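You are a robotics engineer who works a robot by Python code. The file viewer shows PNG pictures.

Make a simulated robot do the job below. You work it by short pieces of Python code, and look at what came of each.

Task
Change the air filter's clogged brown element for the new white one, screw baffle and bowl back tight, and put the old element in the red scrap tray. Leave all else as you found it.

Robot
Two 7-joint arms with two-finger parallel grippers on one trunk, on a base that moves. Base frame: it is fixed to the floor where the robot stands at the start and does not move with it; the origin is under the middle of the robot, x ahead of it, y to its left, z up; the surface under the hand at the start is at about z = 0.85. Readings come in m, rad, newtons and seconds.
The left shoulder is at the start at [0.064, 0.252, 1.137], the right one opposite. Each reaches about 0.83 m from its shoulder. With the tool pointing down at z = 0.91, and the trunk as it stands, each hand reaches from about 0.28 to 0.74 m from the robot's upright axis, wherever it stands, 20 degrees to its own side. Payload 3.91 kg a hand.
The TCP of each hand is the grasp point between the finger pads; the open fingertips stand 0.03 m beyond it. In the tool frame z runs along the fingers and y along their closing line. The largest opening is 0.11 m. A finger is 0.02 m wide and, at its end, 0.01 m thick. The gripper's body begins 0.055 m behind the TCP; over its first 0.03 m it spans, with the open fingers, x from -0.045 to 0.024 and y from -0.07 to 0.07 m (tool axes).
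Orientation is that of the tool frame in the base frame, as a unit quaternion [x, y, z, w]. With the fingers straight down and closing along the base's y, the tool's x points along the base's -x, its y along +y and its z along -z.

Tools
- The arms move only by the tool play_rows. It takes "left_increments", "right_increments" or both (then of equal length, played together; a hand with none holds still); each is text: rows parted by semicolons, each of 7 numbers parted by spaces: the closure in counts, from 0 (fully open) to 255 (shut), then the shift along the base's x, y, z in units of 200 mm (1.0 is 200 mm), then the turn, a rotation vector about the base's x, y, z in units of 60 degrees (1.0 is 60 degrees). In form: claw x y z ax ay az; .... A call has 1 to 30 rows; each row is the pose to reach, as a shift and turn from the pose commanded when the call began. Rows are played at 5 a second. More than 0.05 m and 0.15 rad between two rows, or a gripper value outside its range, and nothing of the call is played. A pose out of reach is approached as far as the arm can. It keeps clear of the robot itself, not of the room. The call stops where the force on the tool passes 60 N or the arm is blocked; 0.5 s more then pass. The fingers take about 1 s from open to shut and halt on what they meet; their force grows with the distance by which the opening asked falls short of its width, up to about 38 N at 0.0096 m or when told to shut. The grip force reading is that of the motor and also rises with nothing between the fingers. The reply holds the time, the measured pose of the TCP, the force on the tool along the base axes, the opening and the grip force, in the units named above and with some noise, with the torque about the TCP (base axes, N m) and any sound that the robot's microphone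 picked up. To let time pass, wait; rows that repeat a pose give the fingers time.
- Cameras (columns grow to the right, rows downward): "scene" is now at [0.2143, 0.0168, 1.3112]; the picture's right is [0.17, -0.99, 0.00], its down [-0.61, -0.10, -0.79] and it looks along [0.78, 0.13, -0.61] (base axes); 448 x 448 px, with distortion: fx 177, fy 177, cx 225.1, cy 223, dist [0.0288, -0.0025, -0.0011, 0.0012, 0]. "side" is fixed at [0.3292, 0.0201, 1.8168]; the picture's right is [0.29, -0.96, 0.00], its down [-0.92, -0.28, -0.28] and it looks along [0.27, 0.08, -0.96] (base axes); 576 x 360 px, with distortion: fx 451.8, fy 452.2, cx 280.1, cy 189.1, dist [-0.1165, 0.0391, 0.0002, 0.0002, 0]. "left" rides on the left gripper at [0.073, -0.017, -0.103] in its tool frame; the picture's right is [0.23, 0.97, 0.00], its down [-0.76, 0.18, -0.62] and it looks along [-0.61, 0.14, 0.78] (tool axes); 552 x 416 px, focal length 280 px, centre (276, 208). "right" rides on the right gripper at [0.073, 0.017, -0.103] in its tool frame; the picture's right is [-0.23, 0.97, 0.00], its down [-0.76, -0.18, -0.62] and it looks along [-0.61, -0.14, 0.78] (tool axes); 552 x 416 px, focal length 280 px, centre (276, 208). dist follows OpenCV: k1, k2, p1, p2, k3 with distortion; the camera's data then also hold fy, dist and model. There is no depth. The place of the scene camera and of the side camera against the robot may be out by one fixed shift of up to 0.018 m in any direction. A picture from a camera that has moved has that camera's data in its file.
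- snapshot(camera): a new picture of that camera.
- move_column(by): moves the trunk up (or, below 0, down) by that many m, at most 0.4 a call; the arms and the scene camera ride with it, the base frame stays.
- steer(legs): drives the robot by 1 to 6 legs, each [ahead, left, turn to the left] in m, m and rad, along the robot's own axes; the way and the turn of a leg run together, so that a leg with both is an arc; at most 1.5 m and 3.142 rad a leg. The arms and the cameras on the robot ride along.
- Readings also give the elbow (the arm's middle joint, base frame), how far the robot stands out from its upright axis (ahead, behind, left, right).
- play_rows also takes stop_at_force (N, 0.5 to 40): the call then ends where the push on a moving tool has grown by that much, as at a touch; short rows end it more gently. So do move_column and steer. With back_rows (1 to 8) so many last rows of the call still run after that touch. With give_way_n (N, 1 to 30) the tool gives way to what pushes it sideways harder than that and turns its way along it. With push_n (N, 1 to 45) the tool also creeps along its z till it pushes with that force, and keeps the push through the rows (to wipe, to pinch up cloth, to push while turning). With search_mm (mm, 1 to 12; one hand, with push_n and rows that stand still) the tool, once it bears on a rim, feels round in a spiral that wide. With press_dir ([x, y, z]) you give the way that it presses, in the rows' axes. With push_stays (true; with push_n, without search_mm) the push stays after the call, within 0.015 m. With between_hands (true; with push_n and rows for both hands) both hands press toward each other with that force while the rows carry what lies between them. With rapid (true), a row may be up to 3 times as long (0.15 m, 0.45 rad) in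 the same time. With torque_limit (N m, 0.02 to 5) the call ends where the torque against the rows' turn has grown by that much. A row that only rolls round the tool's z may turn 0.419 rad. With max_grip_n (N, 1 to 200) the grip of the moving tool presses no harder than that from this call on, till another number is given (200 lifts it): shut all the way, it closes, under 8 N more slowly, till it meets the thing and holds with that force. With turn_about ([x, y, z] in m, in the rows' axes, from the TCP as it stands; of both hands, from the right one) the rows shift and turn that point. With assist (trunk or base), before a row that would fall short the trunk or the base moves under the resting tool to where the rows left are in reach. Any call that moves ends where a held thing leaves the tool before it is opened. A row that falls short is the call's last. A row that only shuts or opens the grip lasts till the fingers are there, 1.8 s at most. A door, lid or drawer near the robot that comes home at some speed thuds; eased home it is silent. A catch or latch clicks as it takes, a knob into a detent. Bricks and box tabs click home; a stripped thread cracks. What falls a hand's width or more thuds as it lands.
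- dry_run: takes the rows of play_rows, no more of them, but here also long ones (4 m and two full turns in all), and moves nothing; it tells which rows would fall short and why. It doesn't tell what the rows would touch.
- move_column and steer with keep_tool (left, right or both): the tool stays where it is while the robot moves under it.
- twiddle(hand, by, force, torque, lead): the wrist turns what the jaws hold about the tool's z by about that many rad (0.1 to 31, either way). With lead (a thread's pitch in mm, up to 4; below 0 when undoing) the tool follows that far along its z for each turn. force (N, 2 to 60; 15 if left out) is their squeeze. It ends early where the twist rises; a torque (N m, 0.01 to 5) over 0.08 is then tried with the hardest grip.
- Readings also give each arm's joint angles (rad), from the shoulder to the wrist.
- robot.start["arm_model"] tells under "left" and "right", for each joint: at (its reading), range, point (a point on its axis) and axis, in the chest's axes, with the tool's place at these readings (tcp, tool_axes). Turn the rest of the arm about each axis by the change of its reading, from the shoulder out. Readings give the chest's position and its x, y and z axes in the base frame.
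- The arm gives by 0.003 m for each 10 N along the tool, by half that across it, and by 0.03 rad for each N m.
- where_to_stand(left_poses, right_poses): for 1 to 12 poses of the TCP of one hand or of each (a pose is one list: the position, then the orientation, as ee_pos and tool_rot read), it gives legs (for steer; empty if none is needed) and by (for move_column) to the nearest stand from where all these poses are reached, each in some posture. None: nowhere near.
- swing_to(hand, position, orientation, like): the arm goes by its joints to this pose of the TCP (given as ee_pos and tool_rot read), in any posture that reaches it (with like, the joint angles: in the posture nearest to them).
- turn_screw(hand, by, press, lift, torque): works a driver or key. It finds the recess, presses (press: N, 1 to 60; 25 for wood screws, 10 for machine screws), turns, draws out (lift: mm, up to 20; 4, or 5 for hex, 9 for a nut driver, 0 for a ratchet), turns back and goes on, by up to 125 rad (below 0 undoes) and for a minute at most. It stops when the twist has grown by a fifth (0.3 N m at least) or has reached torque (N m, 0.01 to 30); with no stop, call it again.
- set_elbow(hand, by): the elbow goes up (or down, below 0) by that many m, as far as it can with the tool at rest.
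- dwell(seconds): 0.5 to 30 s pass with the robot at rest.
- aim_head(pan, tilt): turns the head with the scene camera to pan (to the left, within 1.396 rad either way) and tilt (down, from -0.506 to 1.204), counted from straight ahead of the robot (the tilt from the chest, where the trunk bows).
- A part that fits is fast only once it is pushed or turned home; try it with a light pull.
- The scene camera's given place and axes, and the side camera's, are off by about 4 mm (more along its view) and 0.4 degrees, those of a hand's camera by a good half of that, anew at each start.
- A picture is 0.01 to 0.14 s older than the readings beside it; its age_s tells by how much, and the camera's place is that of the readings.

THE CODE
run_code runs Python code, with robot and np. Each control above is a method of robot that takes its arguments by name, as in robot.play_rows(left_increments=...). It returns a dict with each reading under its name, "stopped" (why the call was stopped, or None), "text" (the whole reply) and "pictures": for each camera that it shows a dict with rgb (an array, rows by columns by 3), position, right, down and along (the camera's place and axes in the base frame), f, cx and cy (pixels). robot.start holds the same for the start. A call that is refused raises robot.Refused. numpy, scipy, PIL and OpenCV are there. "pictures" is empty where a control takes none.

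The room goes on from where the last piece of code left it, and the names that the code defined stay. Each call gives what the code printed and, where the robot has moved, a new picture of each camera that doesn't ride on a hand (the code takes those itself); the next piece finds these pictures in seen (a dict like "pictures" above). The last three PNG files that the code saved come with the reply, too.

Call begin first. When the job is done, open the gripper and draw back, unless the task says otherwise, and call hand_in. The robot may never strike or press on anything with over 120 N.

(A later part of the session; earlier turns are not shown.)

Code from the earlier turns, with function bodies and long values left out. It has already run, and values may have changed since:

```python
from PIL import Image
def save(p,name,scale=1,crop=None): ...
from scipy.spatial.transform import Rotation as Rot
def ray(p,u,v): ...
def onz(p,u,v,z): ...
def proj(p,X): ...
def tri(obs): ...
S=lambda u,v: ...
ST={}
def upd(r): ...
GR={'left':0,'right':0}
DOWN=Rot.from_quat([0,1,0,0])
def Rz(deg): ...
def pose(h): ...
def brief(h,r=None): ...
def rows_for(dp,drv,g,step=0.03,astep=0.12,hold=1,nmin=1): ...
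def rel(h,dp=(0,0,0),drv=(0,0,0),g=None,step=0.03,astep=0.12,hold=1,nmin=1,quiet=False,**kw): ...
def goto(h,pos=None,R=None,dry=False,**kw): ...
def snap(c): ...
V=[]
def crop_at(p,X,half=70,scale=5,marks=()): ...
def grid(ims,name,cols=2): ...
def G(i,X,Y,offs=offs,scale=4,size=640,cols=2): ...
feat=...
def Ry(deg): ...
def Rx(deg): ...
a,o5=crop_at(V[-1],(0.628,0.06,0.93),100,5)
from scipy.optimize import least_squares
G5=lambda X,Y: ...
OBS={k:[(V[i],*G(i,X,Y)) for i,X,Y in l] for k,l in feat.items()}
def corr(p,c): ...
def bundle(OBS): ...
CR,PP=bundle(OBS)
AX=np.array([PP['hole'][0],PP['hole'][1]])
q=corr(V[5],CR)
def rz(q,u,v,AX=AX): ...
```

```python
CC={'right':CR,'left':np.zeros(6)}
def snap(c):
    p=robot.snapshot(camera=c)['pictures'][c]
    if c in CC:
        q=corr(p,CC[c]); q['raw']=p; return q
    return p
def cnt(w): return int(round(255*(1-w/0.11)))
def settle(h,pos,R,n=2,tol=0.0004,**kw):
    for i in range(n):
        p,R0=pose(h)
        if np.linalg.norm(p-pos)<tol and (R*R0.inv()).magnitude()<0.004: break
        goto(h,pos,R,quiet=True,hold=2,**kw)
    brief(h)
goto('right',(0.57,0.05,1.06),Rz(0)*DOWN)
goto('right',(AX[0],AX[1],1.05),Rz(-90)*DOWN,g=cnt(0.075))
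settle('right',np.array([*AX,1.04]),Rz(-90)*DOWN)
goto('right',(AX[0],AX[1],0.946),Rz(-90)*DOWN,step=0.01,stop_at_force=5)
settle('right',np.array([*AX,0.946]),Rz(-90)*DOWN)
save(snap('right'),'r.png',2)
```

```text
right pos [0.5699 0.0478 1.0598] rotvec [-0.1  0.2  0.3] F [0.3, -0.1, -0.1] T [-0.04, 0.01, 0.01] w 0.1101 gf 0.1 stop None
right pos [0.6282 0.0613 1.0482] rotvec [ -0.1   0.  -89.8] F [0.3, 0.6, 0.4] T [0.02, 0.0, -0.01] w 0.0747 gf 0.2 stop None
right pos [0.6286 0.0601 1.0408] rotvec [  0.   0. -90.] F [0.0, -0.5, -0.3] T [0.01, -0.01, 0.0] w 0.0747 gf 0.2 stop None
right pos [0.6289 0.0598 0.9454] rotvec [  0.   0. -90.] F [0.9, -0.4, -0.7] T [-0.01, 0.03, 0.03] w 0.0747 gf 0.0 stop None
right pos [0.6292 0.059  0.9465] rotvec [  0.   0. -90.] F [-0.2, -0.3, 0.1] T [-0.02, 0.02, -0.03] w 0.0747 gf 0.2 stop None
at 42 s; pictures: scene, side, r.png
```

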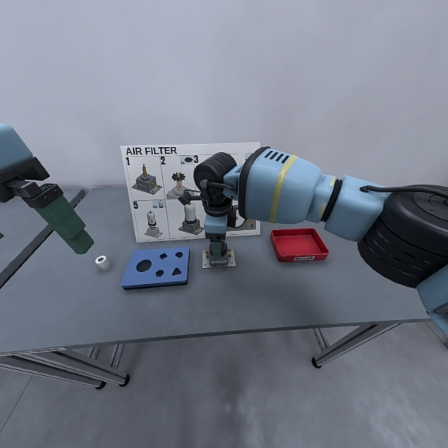

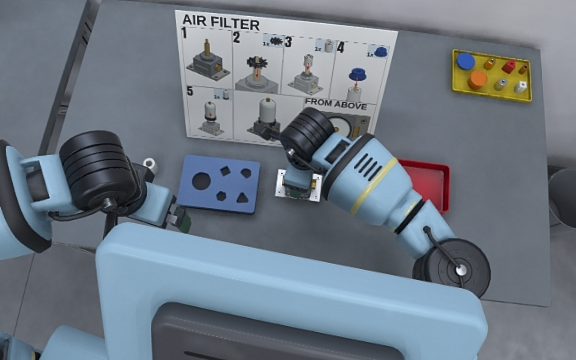

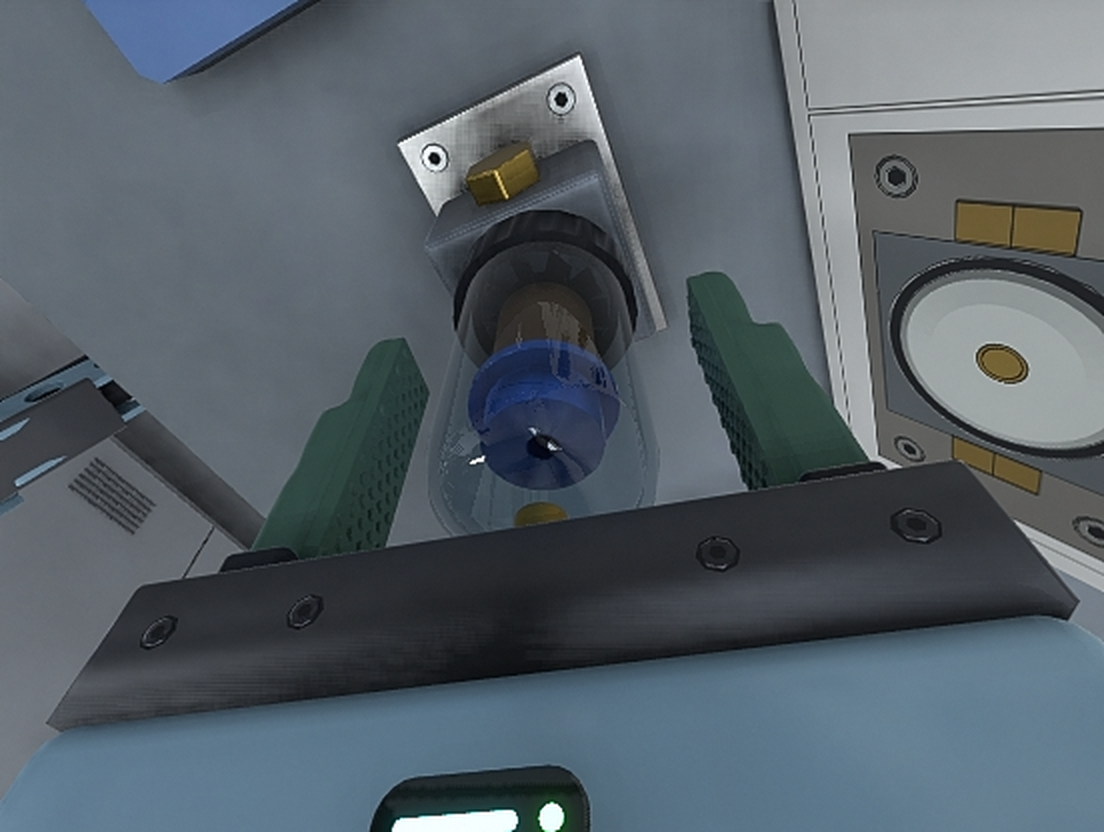

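```python
for i in range(4):
    r=upd(robot.dwell(seconds=0.5)); brief('right')
print(r['text'])
```

```text
right pos [0.6292 0.059  0.9464] rotvec [  0.   0. -90.] F [-0.3, 0.6, 0.2] T [0.0, 0.01, 0.0] w 0.0747 gf 0.0 stop None
right pos [0.6291 0.059  0.9464] rotvec [  0.   0. -90.] F [-0.8, -0.7, 0.3] T [0.02, 0.01, 0.03] w 0.0747 gf 0.0 stop None
right pos [0.6291 0.0591 0.9464] rotvec [  0.   0. -90.] F [-0.4, 1.5, -0.5] T [0.03, -0.02, 0.03] w 0.0747 gf 0.1 stop None
right pos [0.6291 0.059  0.9464] rotvec [  0.   0. -90.] F [0.1, -0.1, 0.6] T [0.01, 0.0, -0.01] w 0.0747 gf 0.1 stop None
clock: 43.9
left_ee_pos: [0.4282, 0.2566, 1.1631]
left_tool_rot: [-0.001, 1.0, 0.0, 0.0]
left_contact_force: [0.6, -0.9, 0.1]
left_mean force: [0.24, 0.03, 0.63]
left_ft_torque: [0.02, -0.01, -0.01]
left_grip_width: 0.1099
left_grasp_force: 0.0
left_joint angles: [0.265, 2.356, 0.646, 2.162, -0.747, 1.403, -2.281]
left_elbow: [0.2147, 0.4756, 1.3805]
right_ee_pos: [0.6291, 0.059, 0.9464]
right_tool_rot: [0.707, 0.707, 0.0, 0.0]
right_contact_force: [0.1, -0.1, 0.6]
right_mean force: [-0.1, -0.1, 0.35]
right_ft_torque: [0.01, 0.0, -0.01]
right_grip_width: 0.0747
right_grasp_force: 0.1
right_joint angles: [2.049, -0.044, -1.632, 1.094, -1.524, 1.527, -0.436]
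right_elbow: [0.4724, -0.2072, 1.1469]
trunk travel left (down, up): [-0.403, 0.111]
robot x, y, heading: [0.0773, 0.0018, -0.003]
stands out: [0.605, 0.289, 0.553, 0.309]
chest position: [0.1236, 0.0003, 1.1524]
chest axes: [[0.8973, 0.0, -0.4414], [0.0, 1.0, 0.0], [0.4414, 0.0, 0.8973]]
head pan, tilt: [0.098, 0.75]
at 44 s; pictures: scene, side
```

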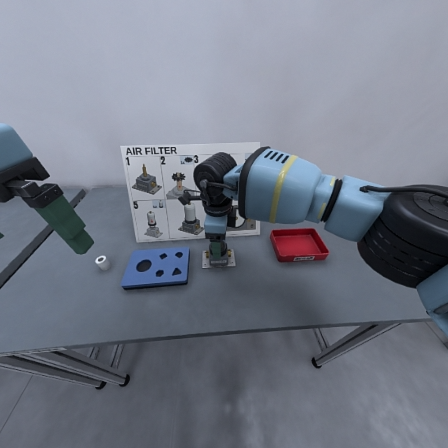

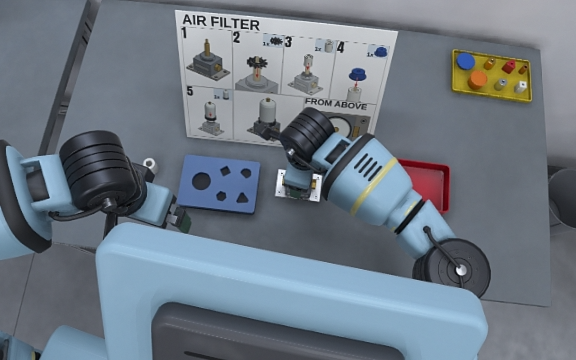

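```python
for i in range(4):
    p,R=pose('right'); d=np.array([*AX,0.946])-p
    print('ask',d)
    rel('right',d,hold=3)
    print('   got',pose('right')[0]-p, ST['chest position'])
```

```text
ask [-0.0006  0.0012 -0.0004]
right pos [0.6283 0.0607 0.9469] rotvec [  0.   0. -90.] F [-0.3, 0.4, -0.4] T [-0.03, -0.02, 0.01] w 0.0747 gf 0.0 stop None
   got [-0.0008  0.0017  0.0005] [0.1236, 0.0003, 1.1524]
ask [ 0.0002 -0.0005 -0.0009]
right pos [0.6278 0.0585 0.9453] rotvec [  0.   0. -90.] F [0.4, 0.0, 0.2] T [0.04, -0.04, 0.02] w 0.0747 gf 0.1 stop None
   got [-0.0005 -0.0022 -0.0016] [0.1236, 0.0003, 1.1524]
ask [0.0007 0.0017 0.0007]
right pos [0.6295 0.0604 0.9448] rotvec [  0.   0. -90.] F [-0.2, -0.2, 0.1] T [0.0, -0.02, 0.0] w 0.0747 gf 0.1 stop None
   got [ 0.0017  0.0019 -0.0005] [0.1236, 0.0003, 1.1524]
ask [-0.001  -0.0002  0.0012]
right pos [0.6279 0.0606 0.9469] rotvec [  0.   0. -90.] F [0.8, 0.4, 0.2] T [0.0, 0.03, 0.0] w 0.0747 gf 0.0 stop None
   got [-0.0016  0.0002  0.0021] [0.1236, 0.0003, 1.1524]
at 47 s; pictures: scene, side
```

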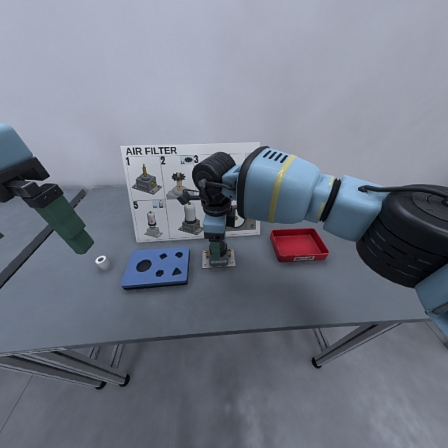

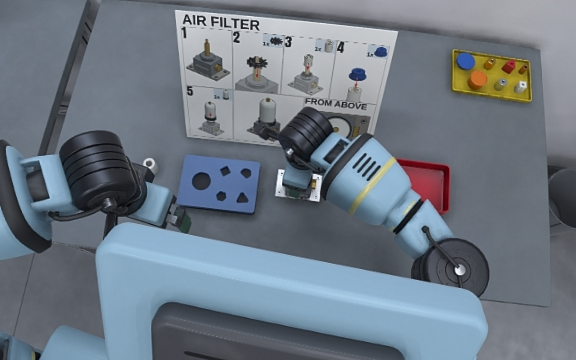

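```python
def blob(p,u,v,r=4,dark=True):
    g=p['rgb'].astype(float).mean(2)
    for it in range(3):
        x0,y0=int(round(u)),int(round(v)); w=g[y0-r:y0+r+1,x0-r:x0+r+1]
        m=(w.max()+w.min())/2
        W=np.clip(m-w,0,None) if dark else np.clip(w-m,0,None)
        yy,xx=np.mgrid[y0-r:y0+r+1,x0-r:x0+r+1]
        u,v=(W*xx).sum()/W.sum(),(W*yy).sum()/W.sum()
    return np.array([u,v])
for d in [(0,0,0),(0,0,0),(0,0,0),(0,0,0.0005),(0,0,-0.0005),(0,0,0.0005),(0,0,-0.0005)]:
    rel('right',d,hold=2,quiet=True)
    p=snap('right'); e=proj(p,PP['sFL']); b=blob(p,*e)
    print(d,pose('right')[0],'pred',e,'seen',b,'diff',b-e)
```

```text
(0, 0, 0) [0.6279 0.0606 0.9469] pred [220.0111  82.6759] seen [219.1223  81.9525] diff [-0.8888 -0.7234]
(0, 0, 0) [0.6279 0.0607 0.9469] pred [220.1873  82.6322] seen [219.1418  82.0097] diff [-1.0454 -0.6225]
(0, 0, 0) [0.6279 0.0606 0.9469] pred [220.1575  82.6026] seen [219.136   81.9829] diff [-1.0215 -0.6197]
(0, 0, 0.0005) [0.6279 0.0606 0.9469] pred [220.1576  82.6321] seen [219.1287  81.9747] diff [-1.0289 -0.6575]
(0, 0, -0.0005) [0.6279 0.0606 0.9469] pred [220.1575  82.6026] seen [219.1361  81.9719] diff [-1.0214 -0.6307]
(0, 0, 0.0005) [0.6279 0.0606 0.9469] pred [220.1873  82.6322] seen [219.1363  81.9865] diff [-1.051  -0.6457]
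(0, 0, -0.0005) [0.6279 0.0606 0.9469] pred [220.1873  82.6322] seen [219.1247  81.9798] diff [-1.0626 -0.6525]
at 52 s; pictures: scene, side
```

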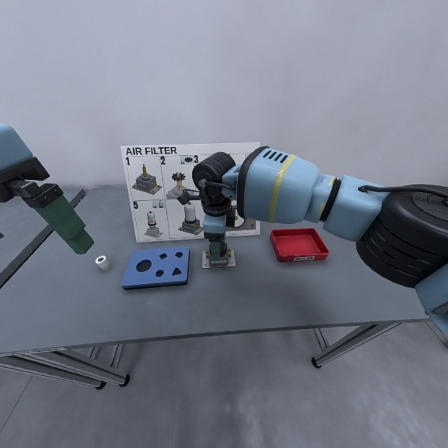

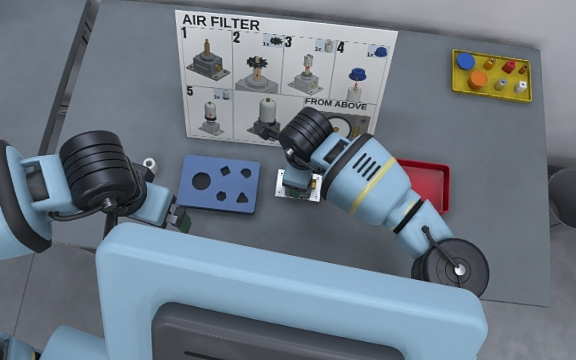

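```python
for d in [(0,0,0.001),(0,0,0.001),(0,0,0.001),(0,0,-0.003),(0,0,0.003),(0,0,-0.003),(0,0,0.0004),(0,0,0.0004),(0,0,0.0004),(0,0,0.0004),(0,0,-0.0016)]:
    rel('right',d,hold=2,quiet=True)
    p=snap('right'); e=proj(p,PP['sFL']); b=blob(p,*e)
    print(d,pose('right')[0],'seen',b,'diff',b-e, ST['right_joint angles'])
```

```text
(0, 0, 0.001) [0.6279 0.0606 0.9469] seen [219.1335  81.9598] diff [-1.0538 -0.6724] [2.051, -0.051, -1.63, 1.089, -1.522, 1.529, -0.435]
(0, 0, 0.001) [0.6274 0.0602 0.9487] seen [219.6653  81.4284] diff [-1.6655 -3.8958] [2.053, -0.051, -1.628, 1.089, -1.52, 1.531, -0.435]
(0, 0, 0.001) [0.6282 0.0605 0.95  ] seen [219.8768  81.0531] diff [-1.9406 -0.532 ] [2.054, -0.051, -1.628, 1.089, -1.52, 1.532, -0.435]
(0, 0, -0.003) [0.6288 0.0608 0.9477] seen [219.1355  81.9748] diff [-0.7254 -0.3665] [2.051, -0.051, -1.63, 1.089, -1.522, 1.529, -0.435]
(0, 0, 0.003) [0.6288 0.0621 0.9494] seen [220.1434  81.2245] diff [-0.2967 -0.5259] [2.054, -0.051, -1.628, 1.089, -1.52, 1.532, -0.435]
(0, 0, -0.003) [0.6285 0.0603 0.9464] seen [219.2338  81.9433] diff [-0.6829 -1.7152] [2.051, -0.051, -1.63, 1.089, -1.522, 1.529, -0.435]
(0, 0, 0.0004) [0.6283 0.0604 0.9463] seen [219.632   82.1525] diff [-0.5488 -1.8094] [2.051, -0.051, -1.63, 1.089, -1.522, 1.529, -0.435]
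(0, 0, 0.0004) [0.6284 0.0604 0.9463] seen [219.6259  82.1543] diff [-0.5781 -1.7722] [2.051, -0.051, -1.63, 1.089, -1.522, 1.529, -0.435]
(0, 0, 0.0004) [0.6277 0.061  0.9481] seen [219.7318  81.6779] diff [-1.4764  0.3057] [2.053, -0.051, -1.628, 1.089, -1.522, 1.531, -0.435]
(0, 0, 0.0004) [0.6278 0.061  0.9481] seen [219.5926  81.6967] diff [-1.5919  0.3313] [2.053, -0.051, -1.628, 1.089, -1.522, 1.531, -0.435]
(0, 0, -0.0016) [0.628  0.0611 0.9477] seen [219.6114  82.1197] diff [-1.0804 -0.1926] [2.051, -0.051, -1.63, 1.089, -1.522, 1.529, -0.435]
at 60 s; pictures: scene, side
```

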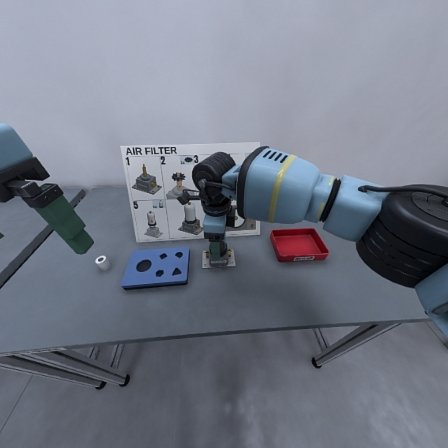

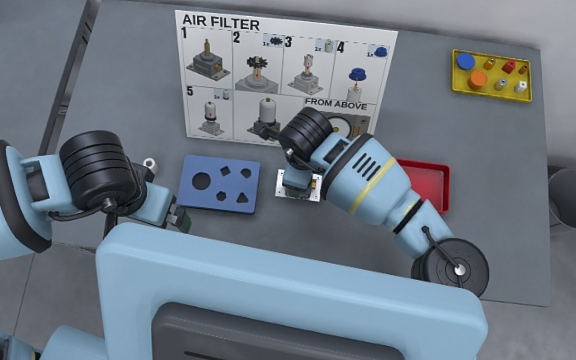

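```python
def grip(h,g,n=4,**kw):
    GR[h]=g
    r=upd(robot.play_rows(**{h+'_increments':';'.join([f"{g} 0 0 0 0 0 0"]*n)},**kw))
    return r
def feel(h,s=1.0,show=True):
    r=upd(robot.dwell(seconds=s))
    if show: print(h,'pos',pose(h)[0],'yaw',round(yaw(h),1),'meanF',r.get(h+'_mean force'),'T',r[h+'_ft_torque'],'w',r[h+'_grip_width'],'gf',r[h+'_grasp_force'])
    return np.array(r.get(h+'_mean force'))
def yaw(h):
    M=(pose(h)[1]*DOWN.inv()).as_matrix(); return np.degrees(np.arctan2(M[1,0],M[0,0]))
feel('right')
r=grip('right',255,max_grip_n=20); print(r['text'])
feel('right')
save(snap('right'),'r.png',2)
```

```text
right pos [0.6279 0.0611 0.9477] yaw -90.0 meanF [-0.37, -0.1, -0.08] T [0.0, 0.01, 0.01] w 0.0747 gf 0.0
clock: 63.4
left_ee_pos: [0.4282, 0.2566, 1.1631]
left_tool_rot: [-0.001, 1.0, 0.0, 0.0]
left_contact_force: [0.0, -0.8, 0.6]
left_mean force: [-0.07, -0.02, -0.25]
left_ft_torque: [-0.01, 0.02, 0.02]
left_grip_width: 0.1099
left_grasp_force: 0.0
left_joint angles: [0.265, 2.356, 0.646, 2.162, -0.747, 1.403, -2.281]
left_elbow: [0.2147, 0.4756, 1.3805]
right_ee_pos: [0.6282, 0.0611, 0.9477]
right_tool_rot: [0.707, 0.707, 0.0, 0.0]
right_contact_force: [0.1, -0.3, 0.3]
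right_mean force: [0.05, 0.0, -0.01]
right_ft_torque: [0.0, 0.04, 0.0]
right_grip_width: 0.0457
right_grasp_force: 18.3
right_joint angles: [2.051, -0.052, -1.63, 1.089, -1.524, 1.529, -0.435]
right_elbow: [0.4737, -0.204, 1.1468]
right joints allow a turn about the tool's z of: [3.491, -2.443]
trunk travel left (down, up): [-0.403, 0.111]
robot x, y, heading: [0.0773, 0.0018, -0.003]
stands out: [0.605, 0.289, 0.553, 0.31]
chest position: [0.1236, 0.0003, 1.1524]
chest axes: [[0.8973, 0.0, -0.4414], [0.0, 1.0, 0.0], [0.4414, 0.0, 0.8973]]
head pan, tilt: [0.098, 0.75]
right pos [0.6282 0.0611 0.9477] yaw -90.0 meanF [0.13, 0.13, 0.16] T [-0.02, 0.0, 0.0] w 0.0457 gf 18.4
at 64 s; pictures: scene, side, r.png
```

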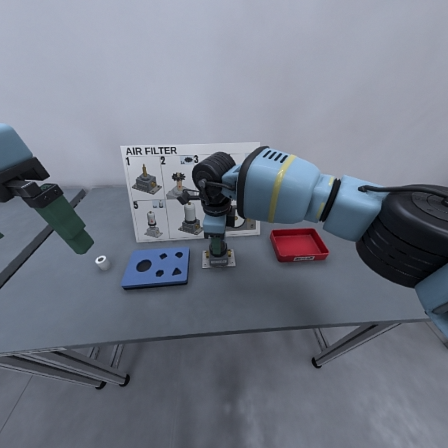

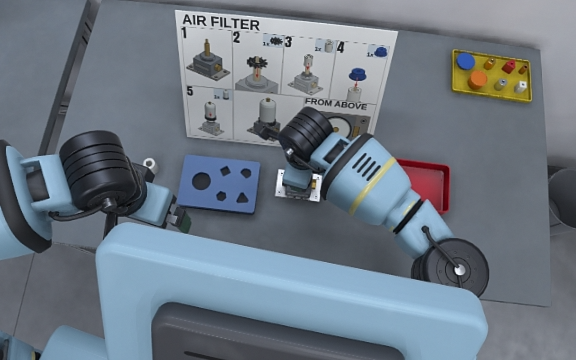

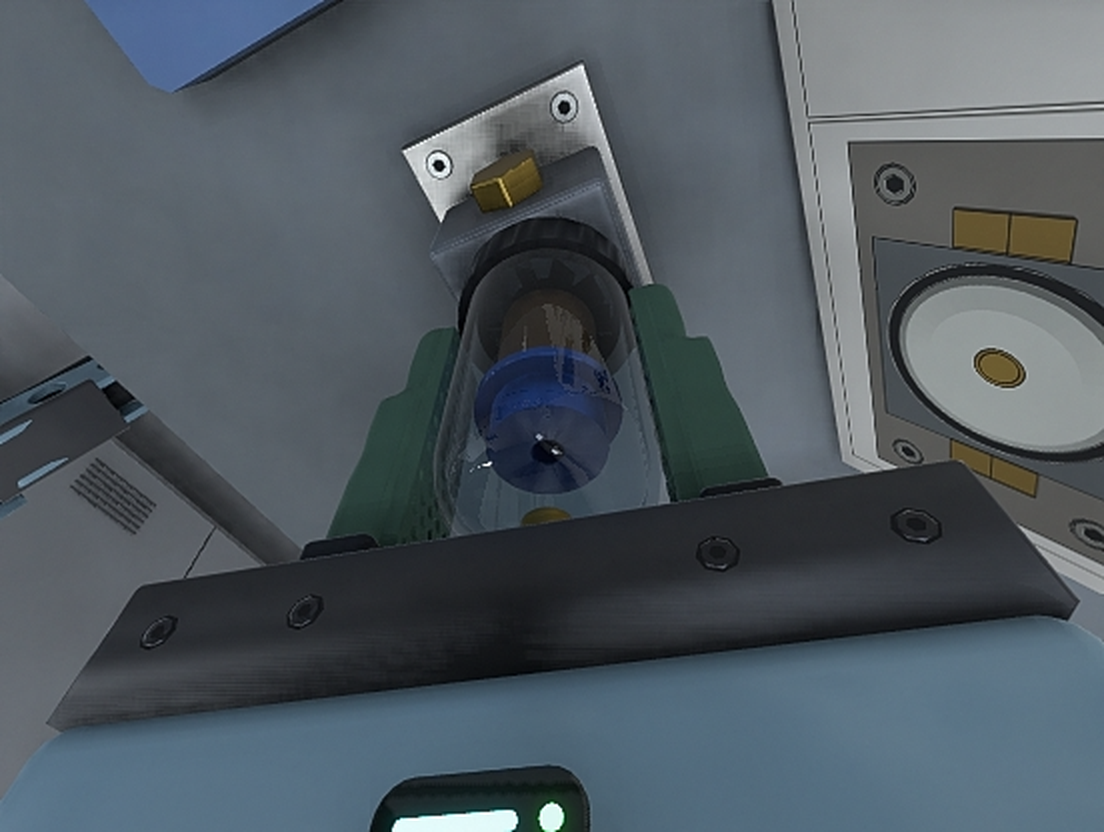

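```python
REF={}
REF['bowl_tight_yaw-90']=snap('right')
grip('right',cnt(0.058),n=3)
rel('right',drv=(0,0,-np.pi/2),astep=0.2,hold=2)
grip('right',255,max_grip_n=20)
feel('right')
REF['bowl_tight_yaw-180']=snap('right'); save(REF['bowl_tight_yaw-180'],'r.png',2)
```

```text
right pos [0.6283 0.0607 0.9472] rotvec [ -0.  -0. 180.] F [0.0, -1.1, 0.2] T [0.03, -0.01, 0.02] w 0.0578 gf 0.1 stop None
right pos [0.6283 0.061  0.9473] yaw 180.0 meanF [0.21, 0.45, -0.12] T [0.01, 0.01, 0.03] w 0.0448 gf 18.9
at 70 s; pictures: scene, side, r.png
```

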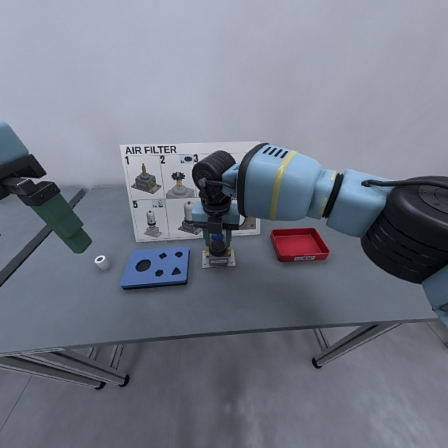

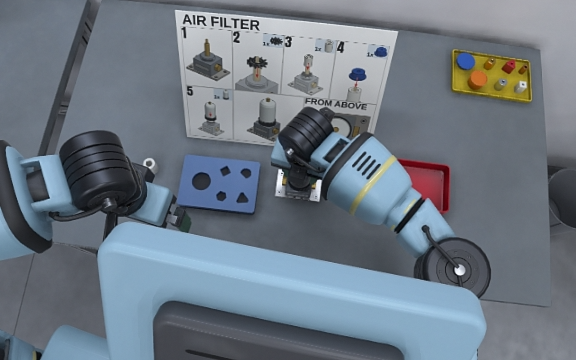

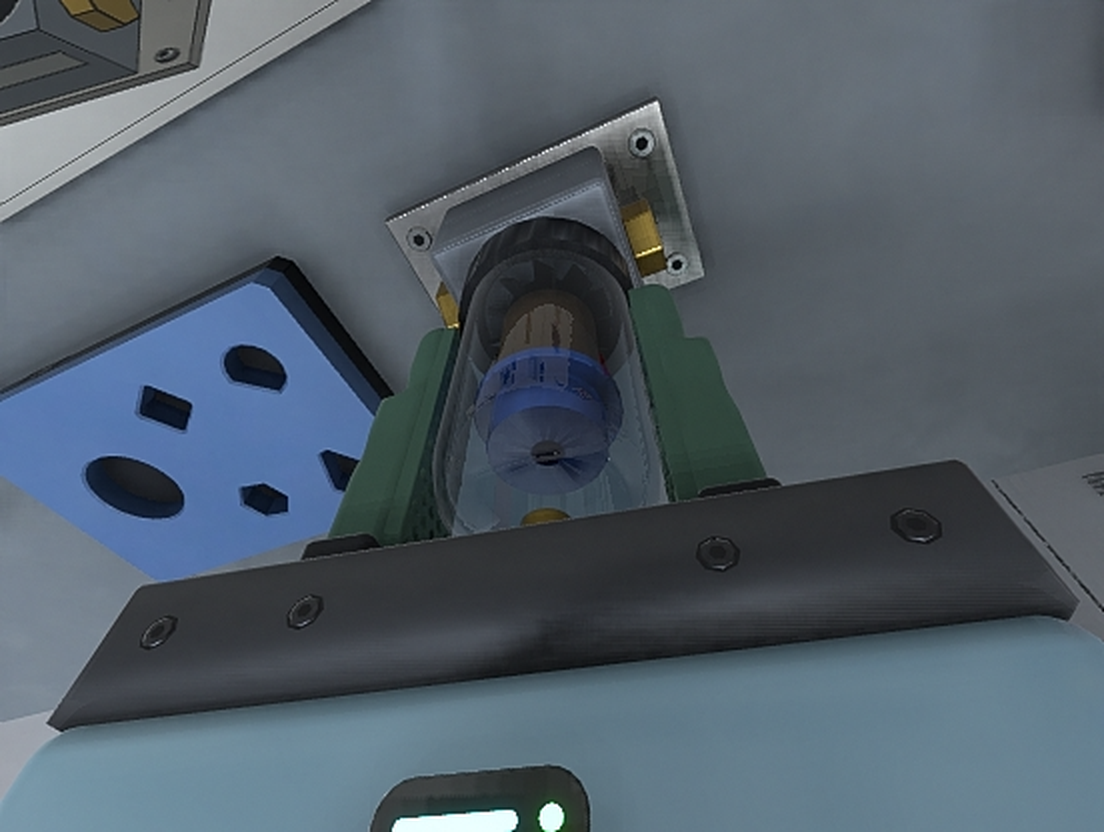

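```python
grip('right',255,max_grip_n=200)
feel('right')
tot=0
for i in range(12):
    r=rel('right',drv=(0,0,0.012),hold=1,quiet=True); tot+=0.012
    print(round(tot,3),'j7',ST['right_joint angles'][6],'T',ST['right_ft_torque'],'F',ST['right_contact_force'],ST['right_grip_width'],ST['stopped'], [l for l in r['text'].split('\n') if 'sound' in l or 'hear' in l])
    if abs(ST['right_ft_torque'][2])>2: break
```

```text
right pos [0.6283 0.061  0.9473] yaw 180.0 meanF [-0.08, -0.17, 0.19] T [0.0, -0.01, 0.02] w 0.0449 gf 36.9
0.012 j7 1.138 T [-0.01, -0.01, -0.23] F [0.1, 0.3, -0.3] 0.0449 None []
0.024 j7 1.126 T [-0.01, 0.03, -0.4] F [2.0, 2.4, 0.1] 0.0449 None []
0.036 j7 1.115 T [0.04, -0.01, -0.41] F [0.3, -0.5, -0.4] 0.0449 None []
0.048 j7 1.1 T [-0.04, -0.01, -0.42] F [-0.1, 0.6, 0.9] 0.0449 None []
0.06 j7 1.086 T [-0.01, 0.01, -0.38] F [-0.5, 0.8, 0.5] 0.0449 None []
0.072 j7 1.077 T [-0.01, 0.01, -0.38] F [-0.2, -0.2, -0.8] 0.0449 None []
0.084 j7 1.061 T [-0.06, -0.01, -0.43] F [-0.3, 1.0, 0.3] 0.0449 None []
0.096 j7 1.052 T [-0.01, 0.02, -0.39] F [-0.2, -0.8, 0.1] 0.0449 None []
0.108 j7 1.038 T [0.02, 0.01, -0.42] F [-0.7, 0.3, 0.2] 0.0449 None []
0.12 j7 1.03 T [0.0, 0.04, -0.42] F [-0.3, -0.5, -0.5] 0.0449 None []
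0.132 j7 1.014 T [-0.05, -0.02, -0.37] F [-0.3, -1.0, 0.5] 0.0449 None []
0.144 j7 1.004 T [0.0, 0.02, -0.37] F [-0.8, 0.1, -0.2] 0.0449 None []
at 78 s; pictures: scene, side
```

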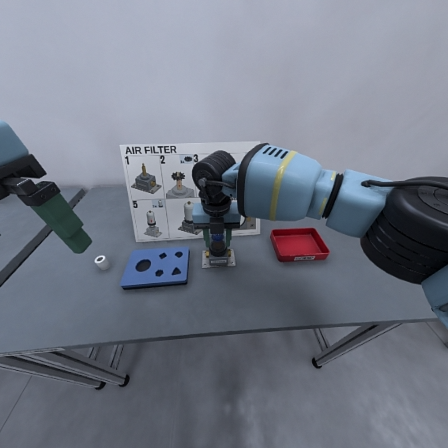

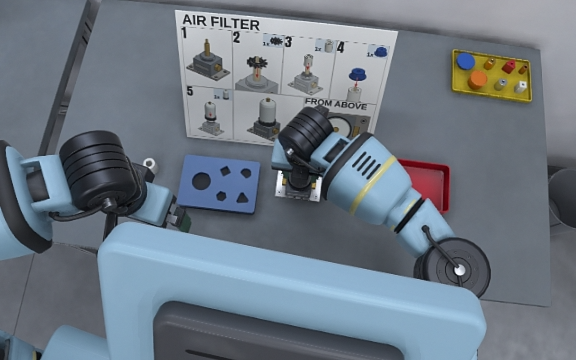

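```python
LOG=[]
def sounds(r): 
    std=('clock','left','right','trunk','robot x','stands','chest','head pan')
    return [l for l in r['text'].split('\n') if not l.startswith(std)]
for i in range(22):
    d=0.08 if i<12 else 0.2
    r=rel('right',drv=(0,0,d),hold=2,astep=0.2,quiet=True); tot+=d
    LOG.append((tot,ST['right_ft_torque'][2]))
    print(round(tot,3),'z',ST['right_ee_pos'][2],'T',ST['right_ft_torque'],'F',r.get('right_mean force'),ST['right_grip_width'],ST['stopped'],sounds(r))
    if abs(ST['right_ft_torque'][2])>1.5 or np.linalg.norm(ST['right_contact_force'])>12: break
save(snap('right'),'r.png',2)
```

```text
0.224 z 0.9474 T [0.01, 0.0, -0.26] F [0.13, -0.36, 0.24] 0.0449 None []
0.304 z 0.9474 T [-0.03, 0.03, -0.23] F [2.86, 0.75, 0.11] 0.0449 None []
0.384 z 0.9474 T [-0.01, 0.01, -0.12] F [2.7, 0.78, -0.49] 0.0449 None []
0.464 z 0.9474 T [-0.04, 0.02, -0.09] F [2.95, 0.83, 1.84] 0.0449 None []
0.544 z 0.9475 T [0.0, 0.03, -0.05] F [3.12, 0.98, -0.06] 0.0449 None []
0.624 z 0.9475 T [-0.02, 0.04, -0.04] F [3.0, 0.85, 0.15] 0.0449 None []
0.704 z 0.9475 T [-0.01, -0.01, -0.04] F [0.17, 0.07, 1.41] 0.0449 None []
0.784 z 0.9475 T [0.02, -0.04, -0.02] F [0.61, -0.09, 0.18] 0.0449 None []
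0.864 z 0.9475 T [0.0, 0.01, -0.04] F [0.02, -0.35, -0.24] 0.0449 None []
0.944 z 0.9476 T [0.02, -0.03, -0.06] F [-0.25, 0.06, 0.07] 0.0449 None []
1.024 z 0.9476 T [-0.02, 0.04, -0.05] F [0.14, 0.21, 2.75] 0.0449 None []
1.104 z 0.9476 T [0.03, -0.01, -0.01] F [0.39, -0.26, -0.21] 0.0449 None []
1.304 z 0.9476 T [-0.03, 0.01, -0.02] F [-0.06, 0.05, 0.02] 0.0449 None []
1.504 z 0.9477 T [0.0, 0.04, -0.03] F [0.34, -0.46, 2.55] 0.0449 None []
1.704 z 0.9477 T [0.0, 0.01, -0.03] F [0.3, -0.08, 2.72] 0.0449 None []
1.904 z 0.9478 T [-0.01, -0.02, -0.07] F [0.41, -0.69, 2.99] 0.0449 None []
2.104 z 0.9478 T [-0.05, 0.03, -0.06] F [0.33, -0.78, 2.72] 0.0449 None []
2.304 z 0.9479 T [-0.03, 0.04, -0.03] F [0.26, -0.39, 3.19] 0.0449 None []
2.504 z 0.9479 T [0.0, 0.0, -0.09] F [0.48, -0.53, 2.8] 0.0449 None []
2.704 z 0.948 T [-0.07, 0.0, -0.05] F [0.4, -0.39, 2.88] 0.0449 None []
2.904 z 0.948 T [-0.04, 0.01, -0.06] F [0.4, -0.62, 2.7] 0.0449 None []
3.104 z 0.9481 T [-0.04, 0.04, -0.07] F [0.46, -0.38, 2.49] 0.0449 None []
at 94 s; pictures: scene, side, r.png
```

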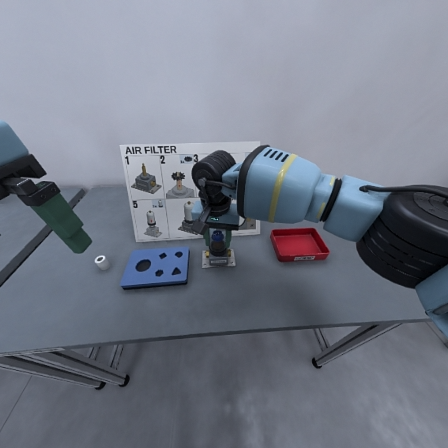

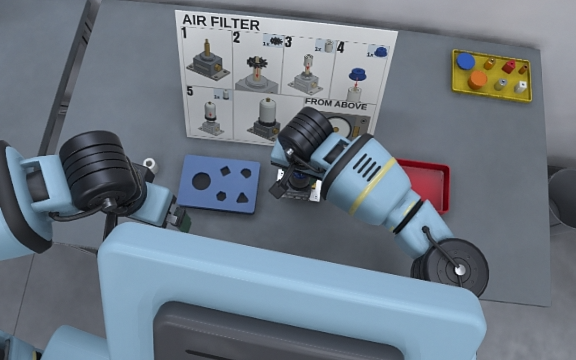

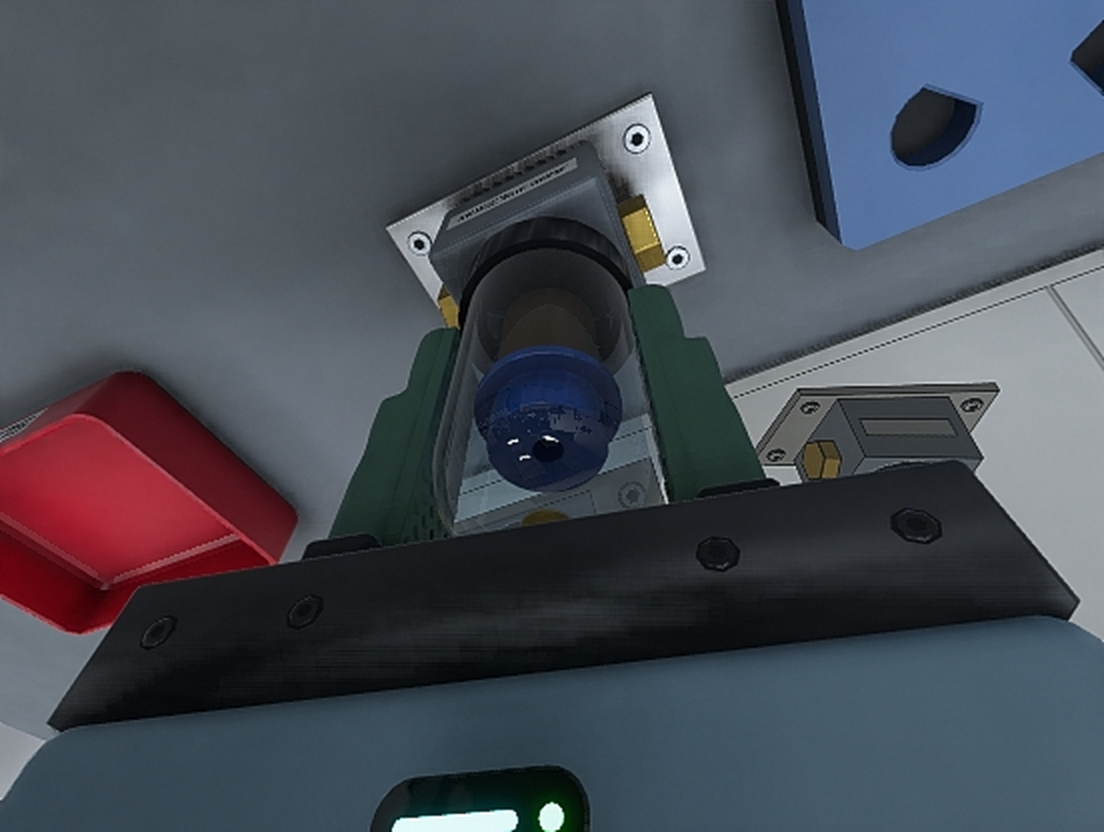

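```python
def testpull(h,d=0.002):
    r=rel(h,(0,0,d),hold=4,quiet=True); f=r[h+'_mean force']; z=r[h+'_ee_pos'][2]
    rel(h,(0,0,-d),hold=1,quiet=True)
    return f,z
rel('right',(0,0,0.001),hold=2)
off=False
for s in range(2):
    grip('right',cnt(0.056),n=3)
    rel('right',drv=(0,0,-np.pi),astep=0.3,hold=1,quiet=True)
    grip('right',255,max_grip_n=25)
    for k in range(2):
        r=rel('right',(0,0,0.0005),(0,0,np.pi/2),astep=0.14,hold=3,quiet=True); tot+=np.pi/2
        f0=r['right_mean force']; T=r['right_ft_torque']; z0=r['right_ee_pos'][2]
        f,z=testpull('right')
        print(round(tot,2),'yaw',round(yaw('right')),'F',f0,'T',T,'z',z0,'pull',f,z,sounds(r))
        if f[2]>-1.5: off=True; break
    if off: break
save(snap('right'),'r.png',2)
```

```text
right pos [0.6282 0.061  0.9481] rotvec [-0.2  0.  -2.2] F [-0.2, -0.1, 0.1] T [0.02, 0.0, -0.04] w 0.0449 gf 36.8 stop None
4.67 yaw -92 F [0.07, -0.12, 0.03] T [0.01, 0.01, 0.03] z 0.9477 pull [-0.76, 0.48, -5.59] 0.9477 []
6.25 yaw -2 F [0.17, -0.21, 0.21] T [0.02, -0.01, -0.01] z 0.949 pull [-0.51, 0.24, -5.31] 0.949 []
7.82 yaw -92 F [0.24, -1.28, 0.23] T [0.0, -0.02, 0.02] z 0.949 pull [-0.05, -2.89, -4.71] 0.949 []
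9.39 yaw -2 F [2.8, 1.29, 0.02] T [-0.01, 0.04, -0.04] z 0.9494 pull [-0.42, -0.07, -4.71] 0.9494 []
at 124 s; pictures: scene, side, r.png
```

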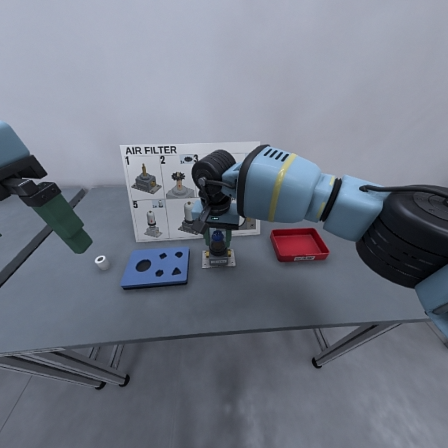

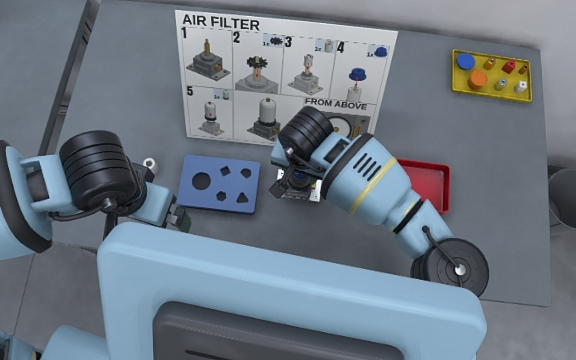

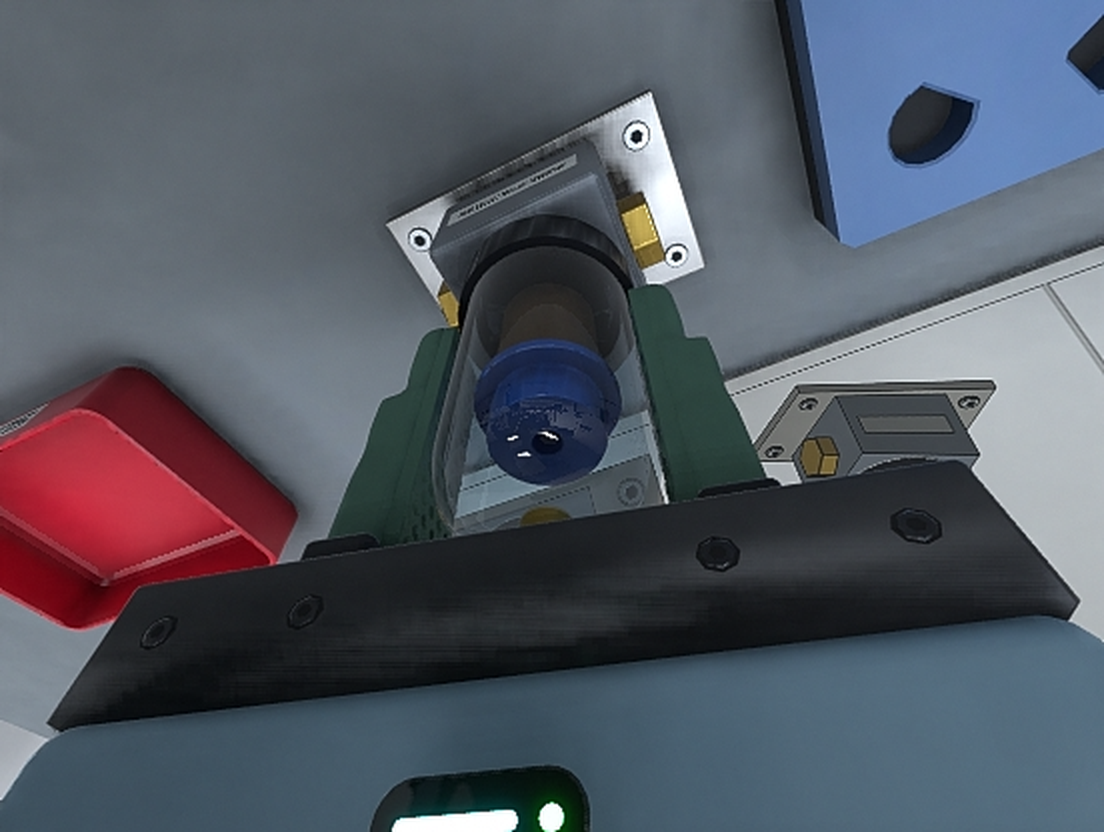

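```python
for s in range(5):
    grip('right',cnt(0.056),n=3)
    rel('right',drv=(0,0,-np.pi),astep=0.3,hold=1,quiet=True)
    grip('right',255,max_grip_n=25)
    for k in range(2):
        r=rel('right',(0,0,0.00038),(0,0,np.pi/2),astep=0.14,hold=3,quiet=True); tot+=np.pi/2
        f0=r['right_mean force']; T=r['right_ft_torque']; z0=r['right_ee_pos'][2]
        f,z=testpull('right')
        print(round(tot,2),'yaw',round(yaw('right')),'F',f0,'T',T,'z',z0,'pull',f,z,sounds(r))
        if f[2]>-1.8: off=True; break
    if off: break
print(off)
save(snap('right'),'r.png',2)
```

```text
10.96 yaw -92 F [-0.26, -0.04, 0.06] T [0.0, 0.0, 0.02] z 0.9491 pull [-0.76, 0.08, -5.12] 0.9491 []
12.53 yaw -2 F [-0.97, 0.11, -0.26] T [0.01, 0.0, 0.05] z 0.9495 pull [-1.54, 0.08, -4.62] 0.9495 []
14.1 yaw -92 F [0.07, -0.18, -0.04] T [0.0, -0.02, -0.01] z 0.9497 pull [-0.74, 0.01, -5.38] 0.9498 []
15.67 yaw -2 F [0.39, 0.12, 0.31] T [0.0, 0.02, 0.09] z 0.9501 pull [-0.39, 0.11, -5.29] 0.9501 []
17.24 yaw -92 F [0.56, -0.07, -0.21] T [0.01, 0.02, -0.01] z 0.9513 pull [-0.87, 0.0, -5.52] 0.9513 []
18.81 yaw -2 F [2.09, 0.99, 0.38] T [0.04, 0.04, -0.01] z 0.9511 pull [-0.63, 0.3, -5.03] 0.9512 []
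20.38 yaw -92 F [0.39, 0.16, 0.11] T [-0.05, 0.02, -0.01] z 0.9512 pull [0.06, -0.17, -0.55] 0.954 []
True
at 179 s; pictures: scene, side, r.png
```

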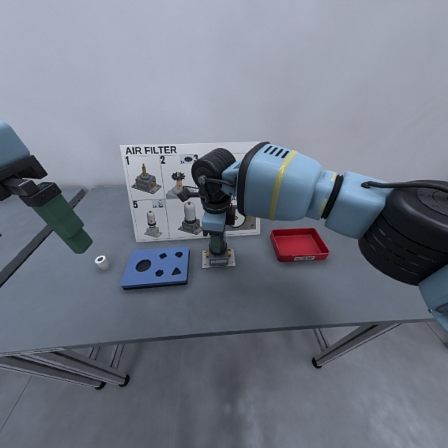

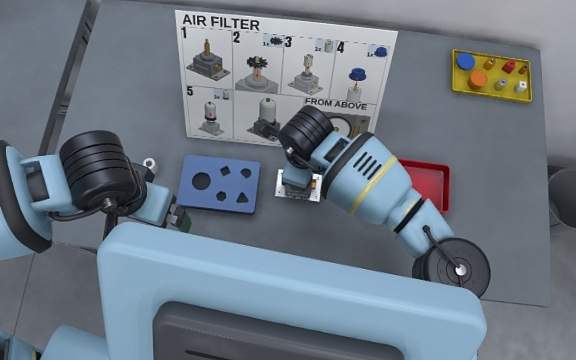

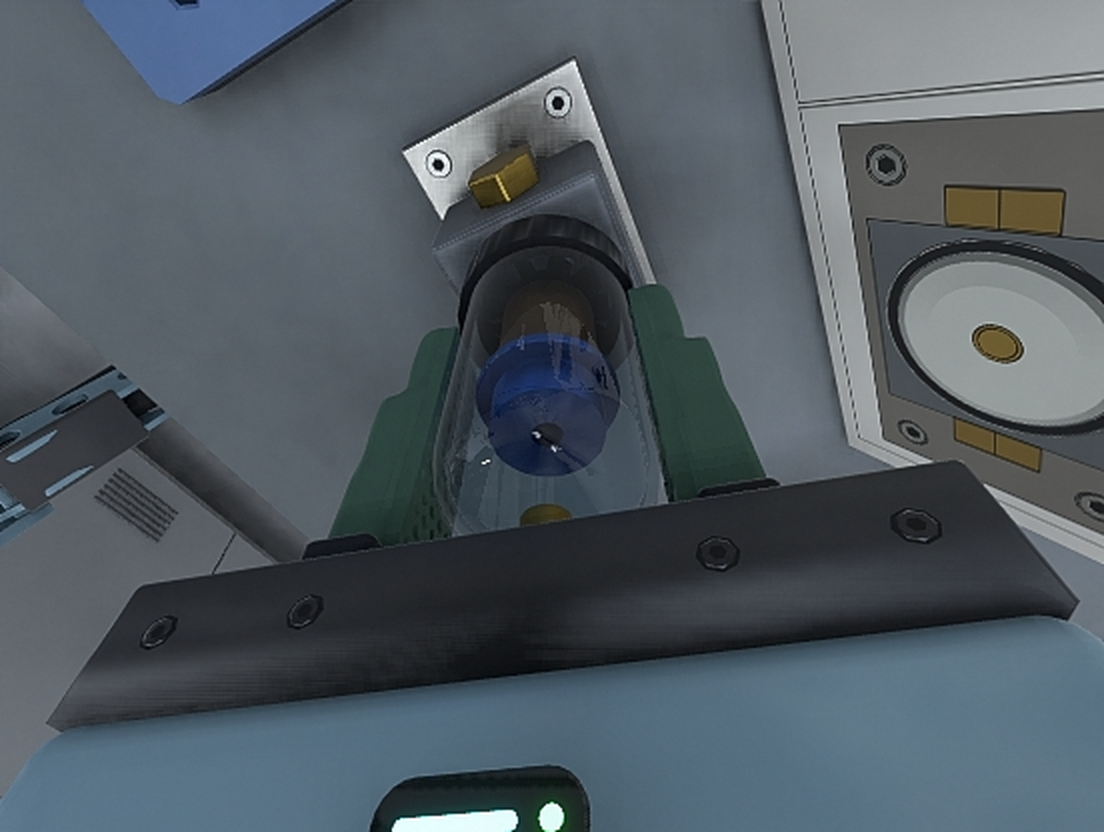

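```python
REF['bowl_off']=snap('right'); BOWL_OFF_POSE=pose('right'); print(ST['right_joint angles'])
r=rel('right',(0,0,0.03),step=0.005,stop_at_force=5); print(sounds(r))
r=rel('right',(0,0,0.065),step=0.01,stop_at_force=5); print(sounds(r))
feel('right')
save(snap('right'),'r.png',2)
```

```text
[2.072, -0.051, -1.634, 1.091, -1.506, 1.534, -0.396]
right pos [0.6292 0.0615 0.982 ] rotvec [  0.    0.  -91.9] F [-0.3, 0.2, -1.0] T [-0.01, 0.0, -0.03] w 0.0447 gf 22.0 stop None
[]
right pos [0.6277 0.0608 1.0473] rotvec [  0.    0.  -91.9] F [0.0, -0.2, -1.5] T [0.0, 0.01, -0.02] w 0.0447 gf 21.8 stop None
[]
right pos [0.6277 0.0609 1.0473] yaw -91.9 meanF [-0.1, -0.15, -0.88] T [0.0, -0.03, 0.03] w 0.0447 gf 22.6
at 185 s; pictures: scene, side, r.png
```

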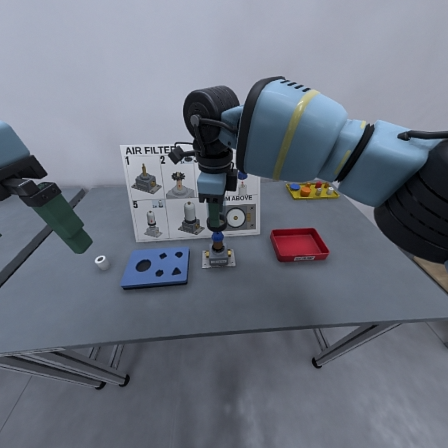

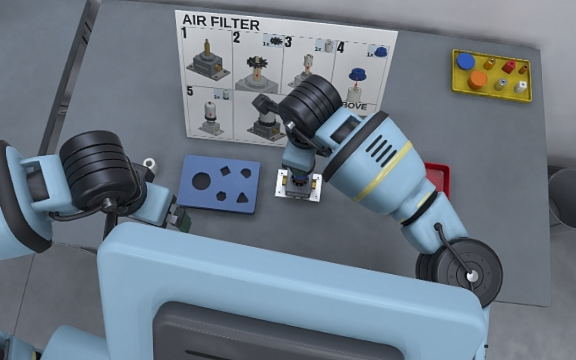

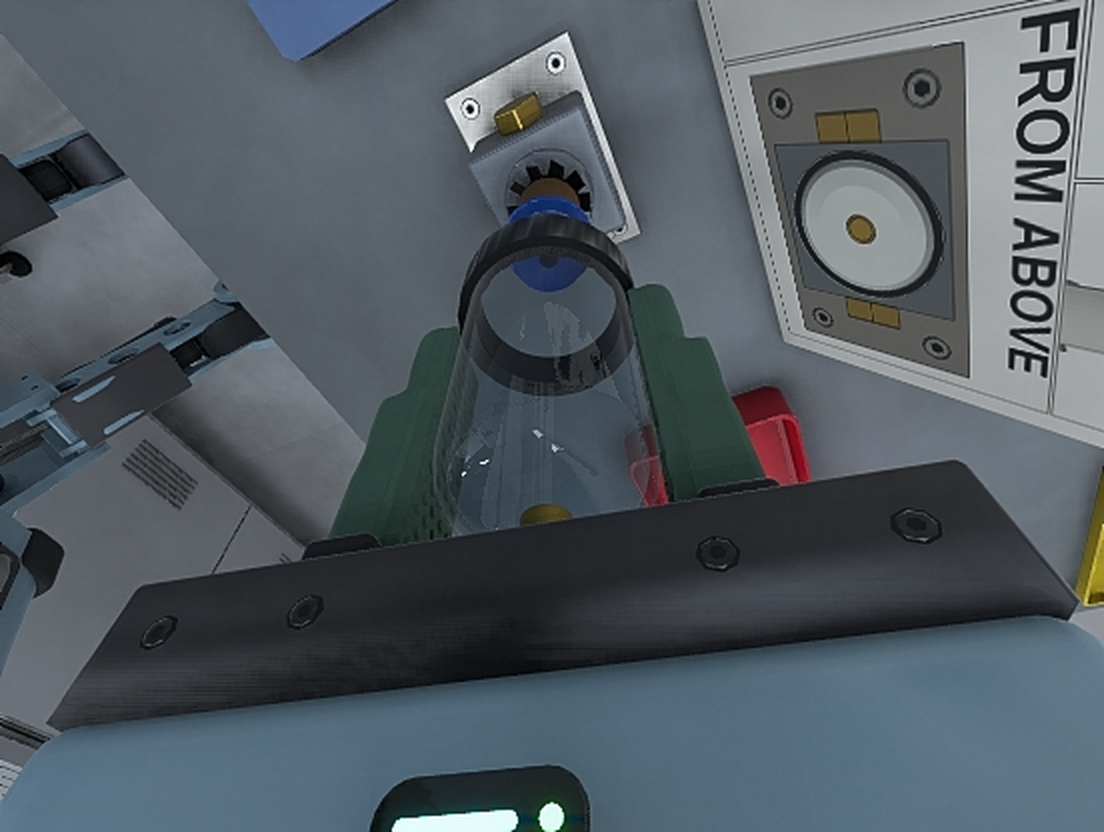

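```python
rel('right',(-0.078,-0.19,0),step=0.02)
rel('right',(0,0,-0.12),step=0.02,stop_at_force=6)
r=rel('right',(0,0,-0.035),step=0.002,stop_at_force=2.5); print(sounds(r))
feel('right')
save(snap('right'),'r.png',2)
```

```text
right pos [ 0.55   -0.1287  1.0471] rotvec [  0.    0.  -91.9] F [0.7, 0.0, -1.1] T [0.03, -0.01, -0.01] w 0.0447 gf 22.3 stop None
right pos [ 0.5504 -0.1296  0.9273] rotvec [  0.    0.  -91.9] F [-1.4, 0.3, -0.6] T [-0.02, 0.01, 0.02] w 0.0447 gf 21.9 stop None
right pos [ 0.55   -0.1294  0.9029] rotvec [  0.    0.  -91.9] F [-0.1, 1.0, 0.1] T [0.01, 0.0, 0.01] w 0.0447 gf 21.8 stop stopped in row 14 (right hand): the force on the tool changed by as much as was asked; the commanded pose now lies on the row's line, as far along as the tool got
["stopped in row 14 (right hand): the force on the tool changed by as much as was asked; the commanded pose now lies on the row's line, as far along as the tool got"]
right pos [ 0.5501 -0.1294  0.9029] yaw -91.9 meanF [-0.09, 0.43, 0.2] T [0.0, 0.03, 0.0] w 0.0447 gf 21.9
at 197 s; pictures: scene, side, r.png
```

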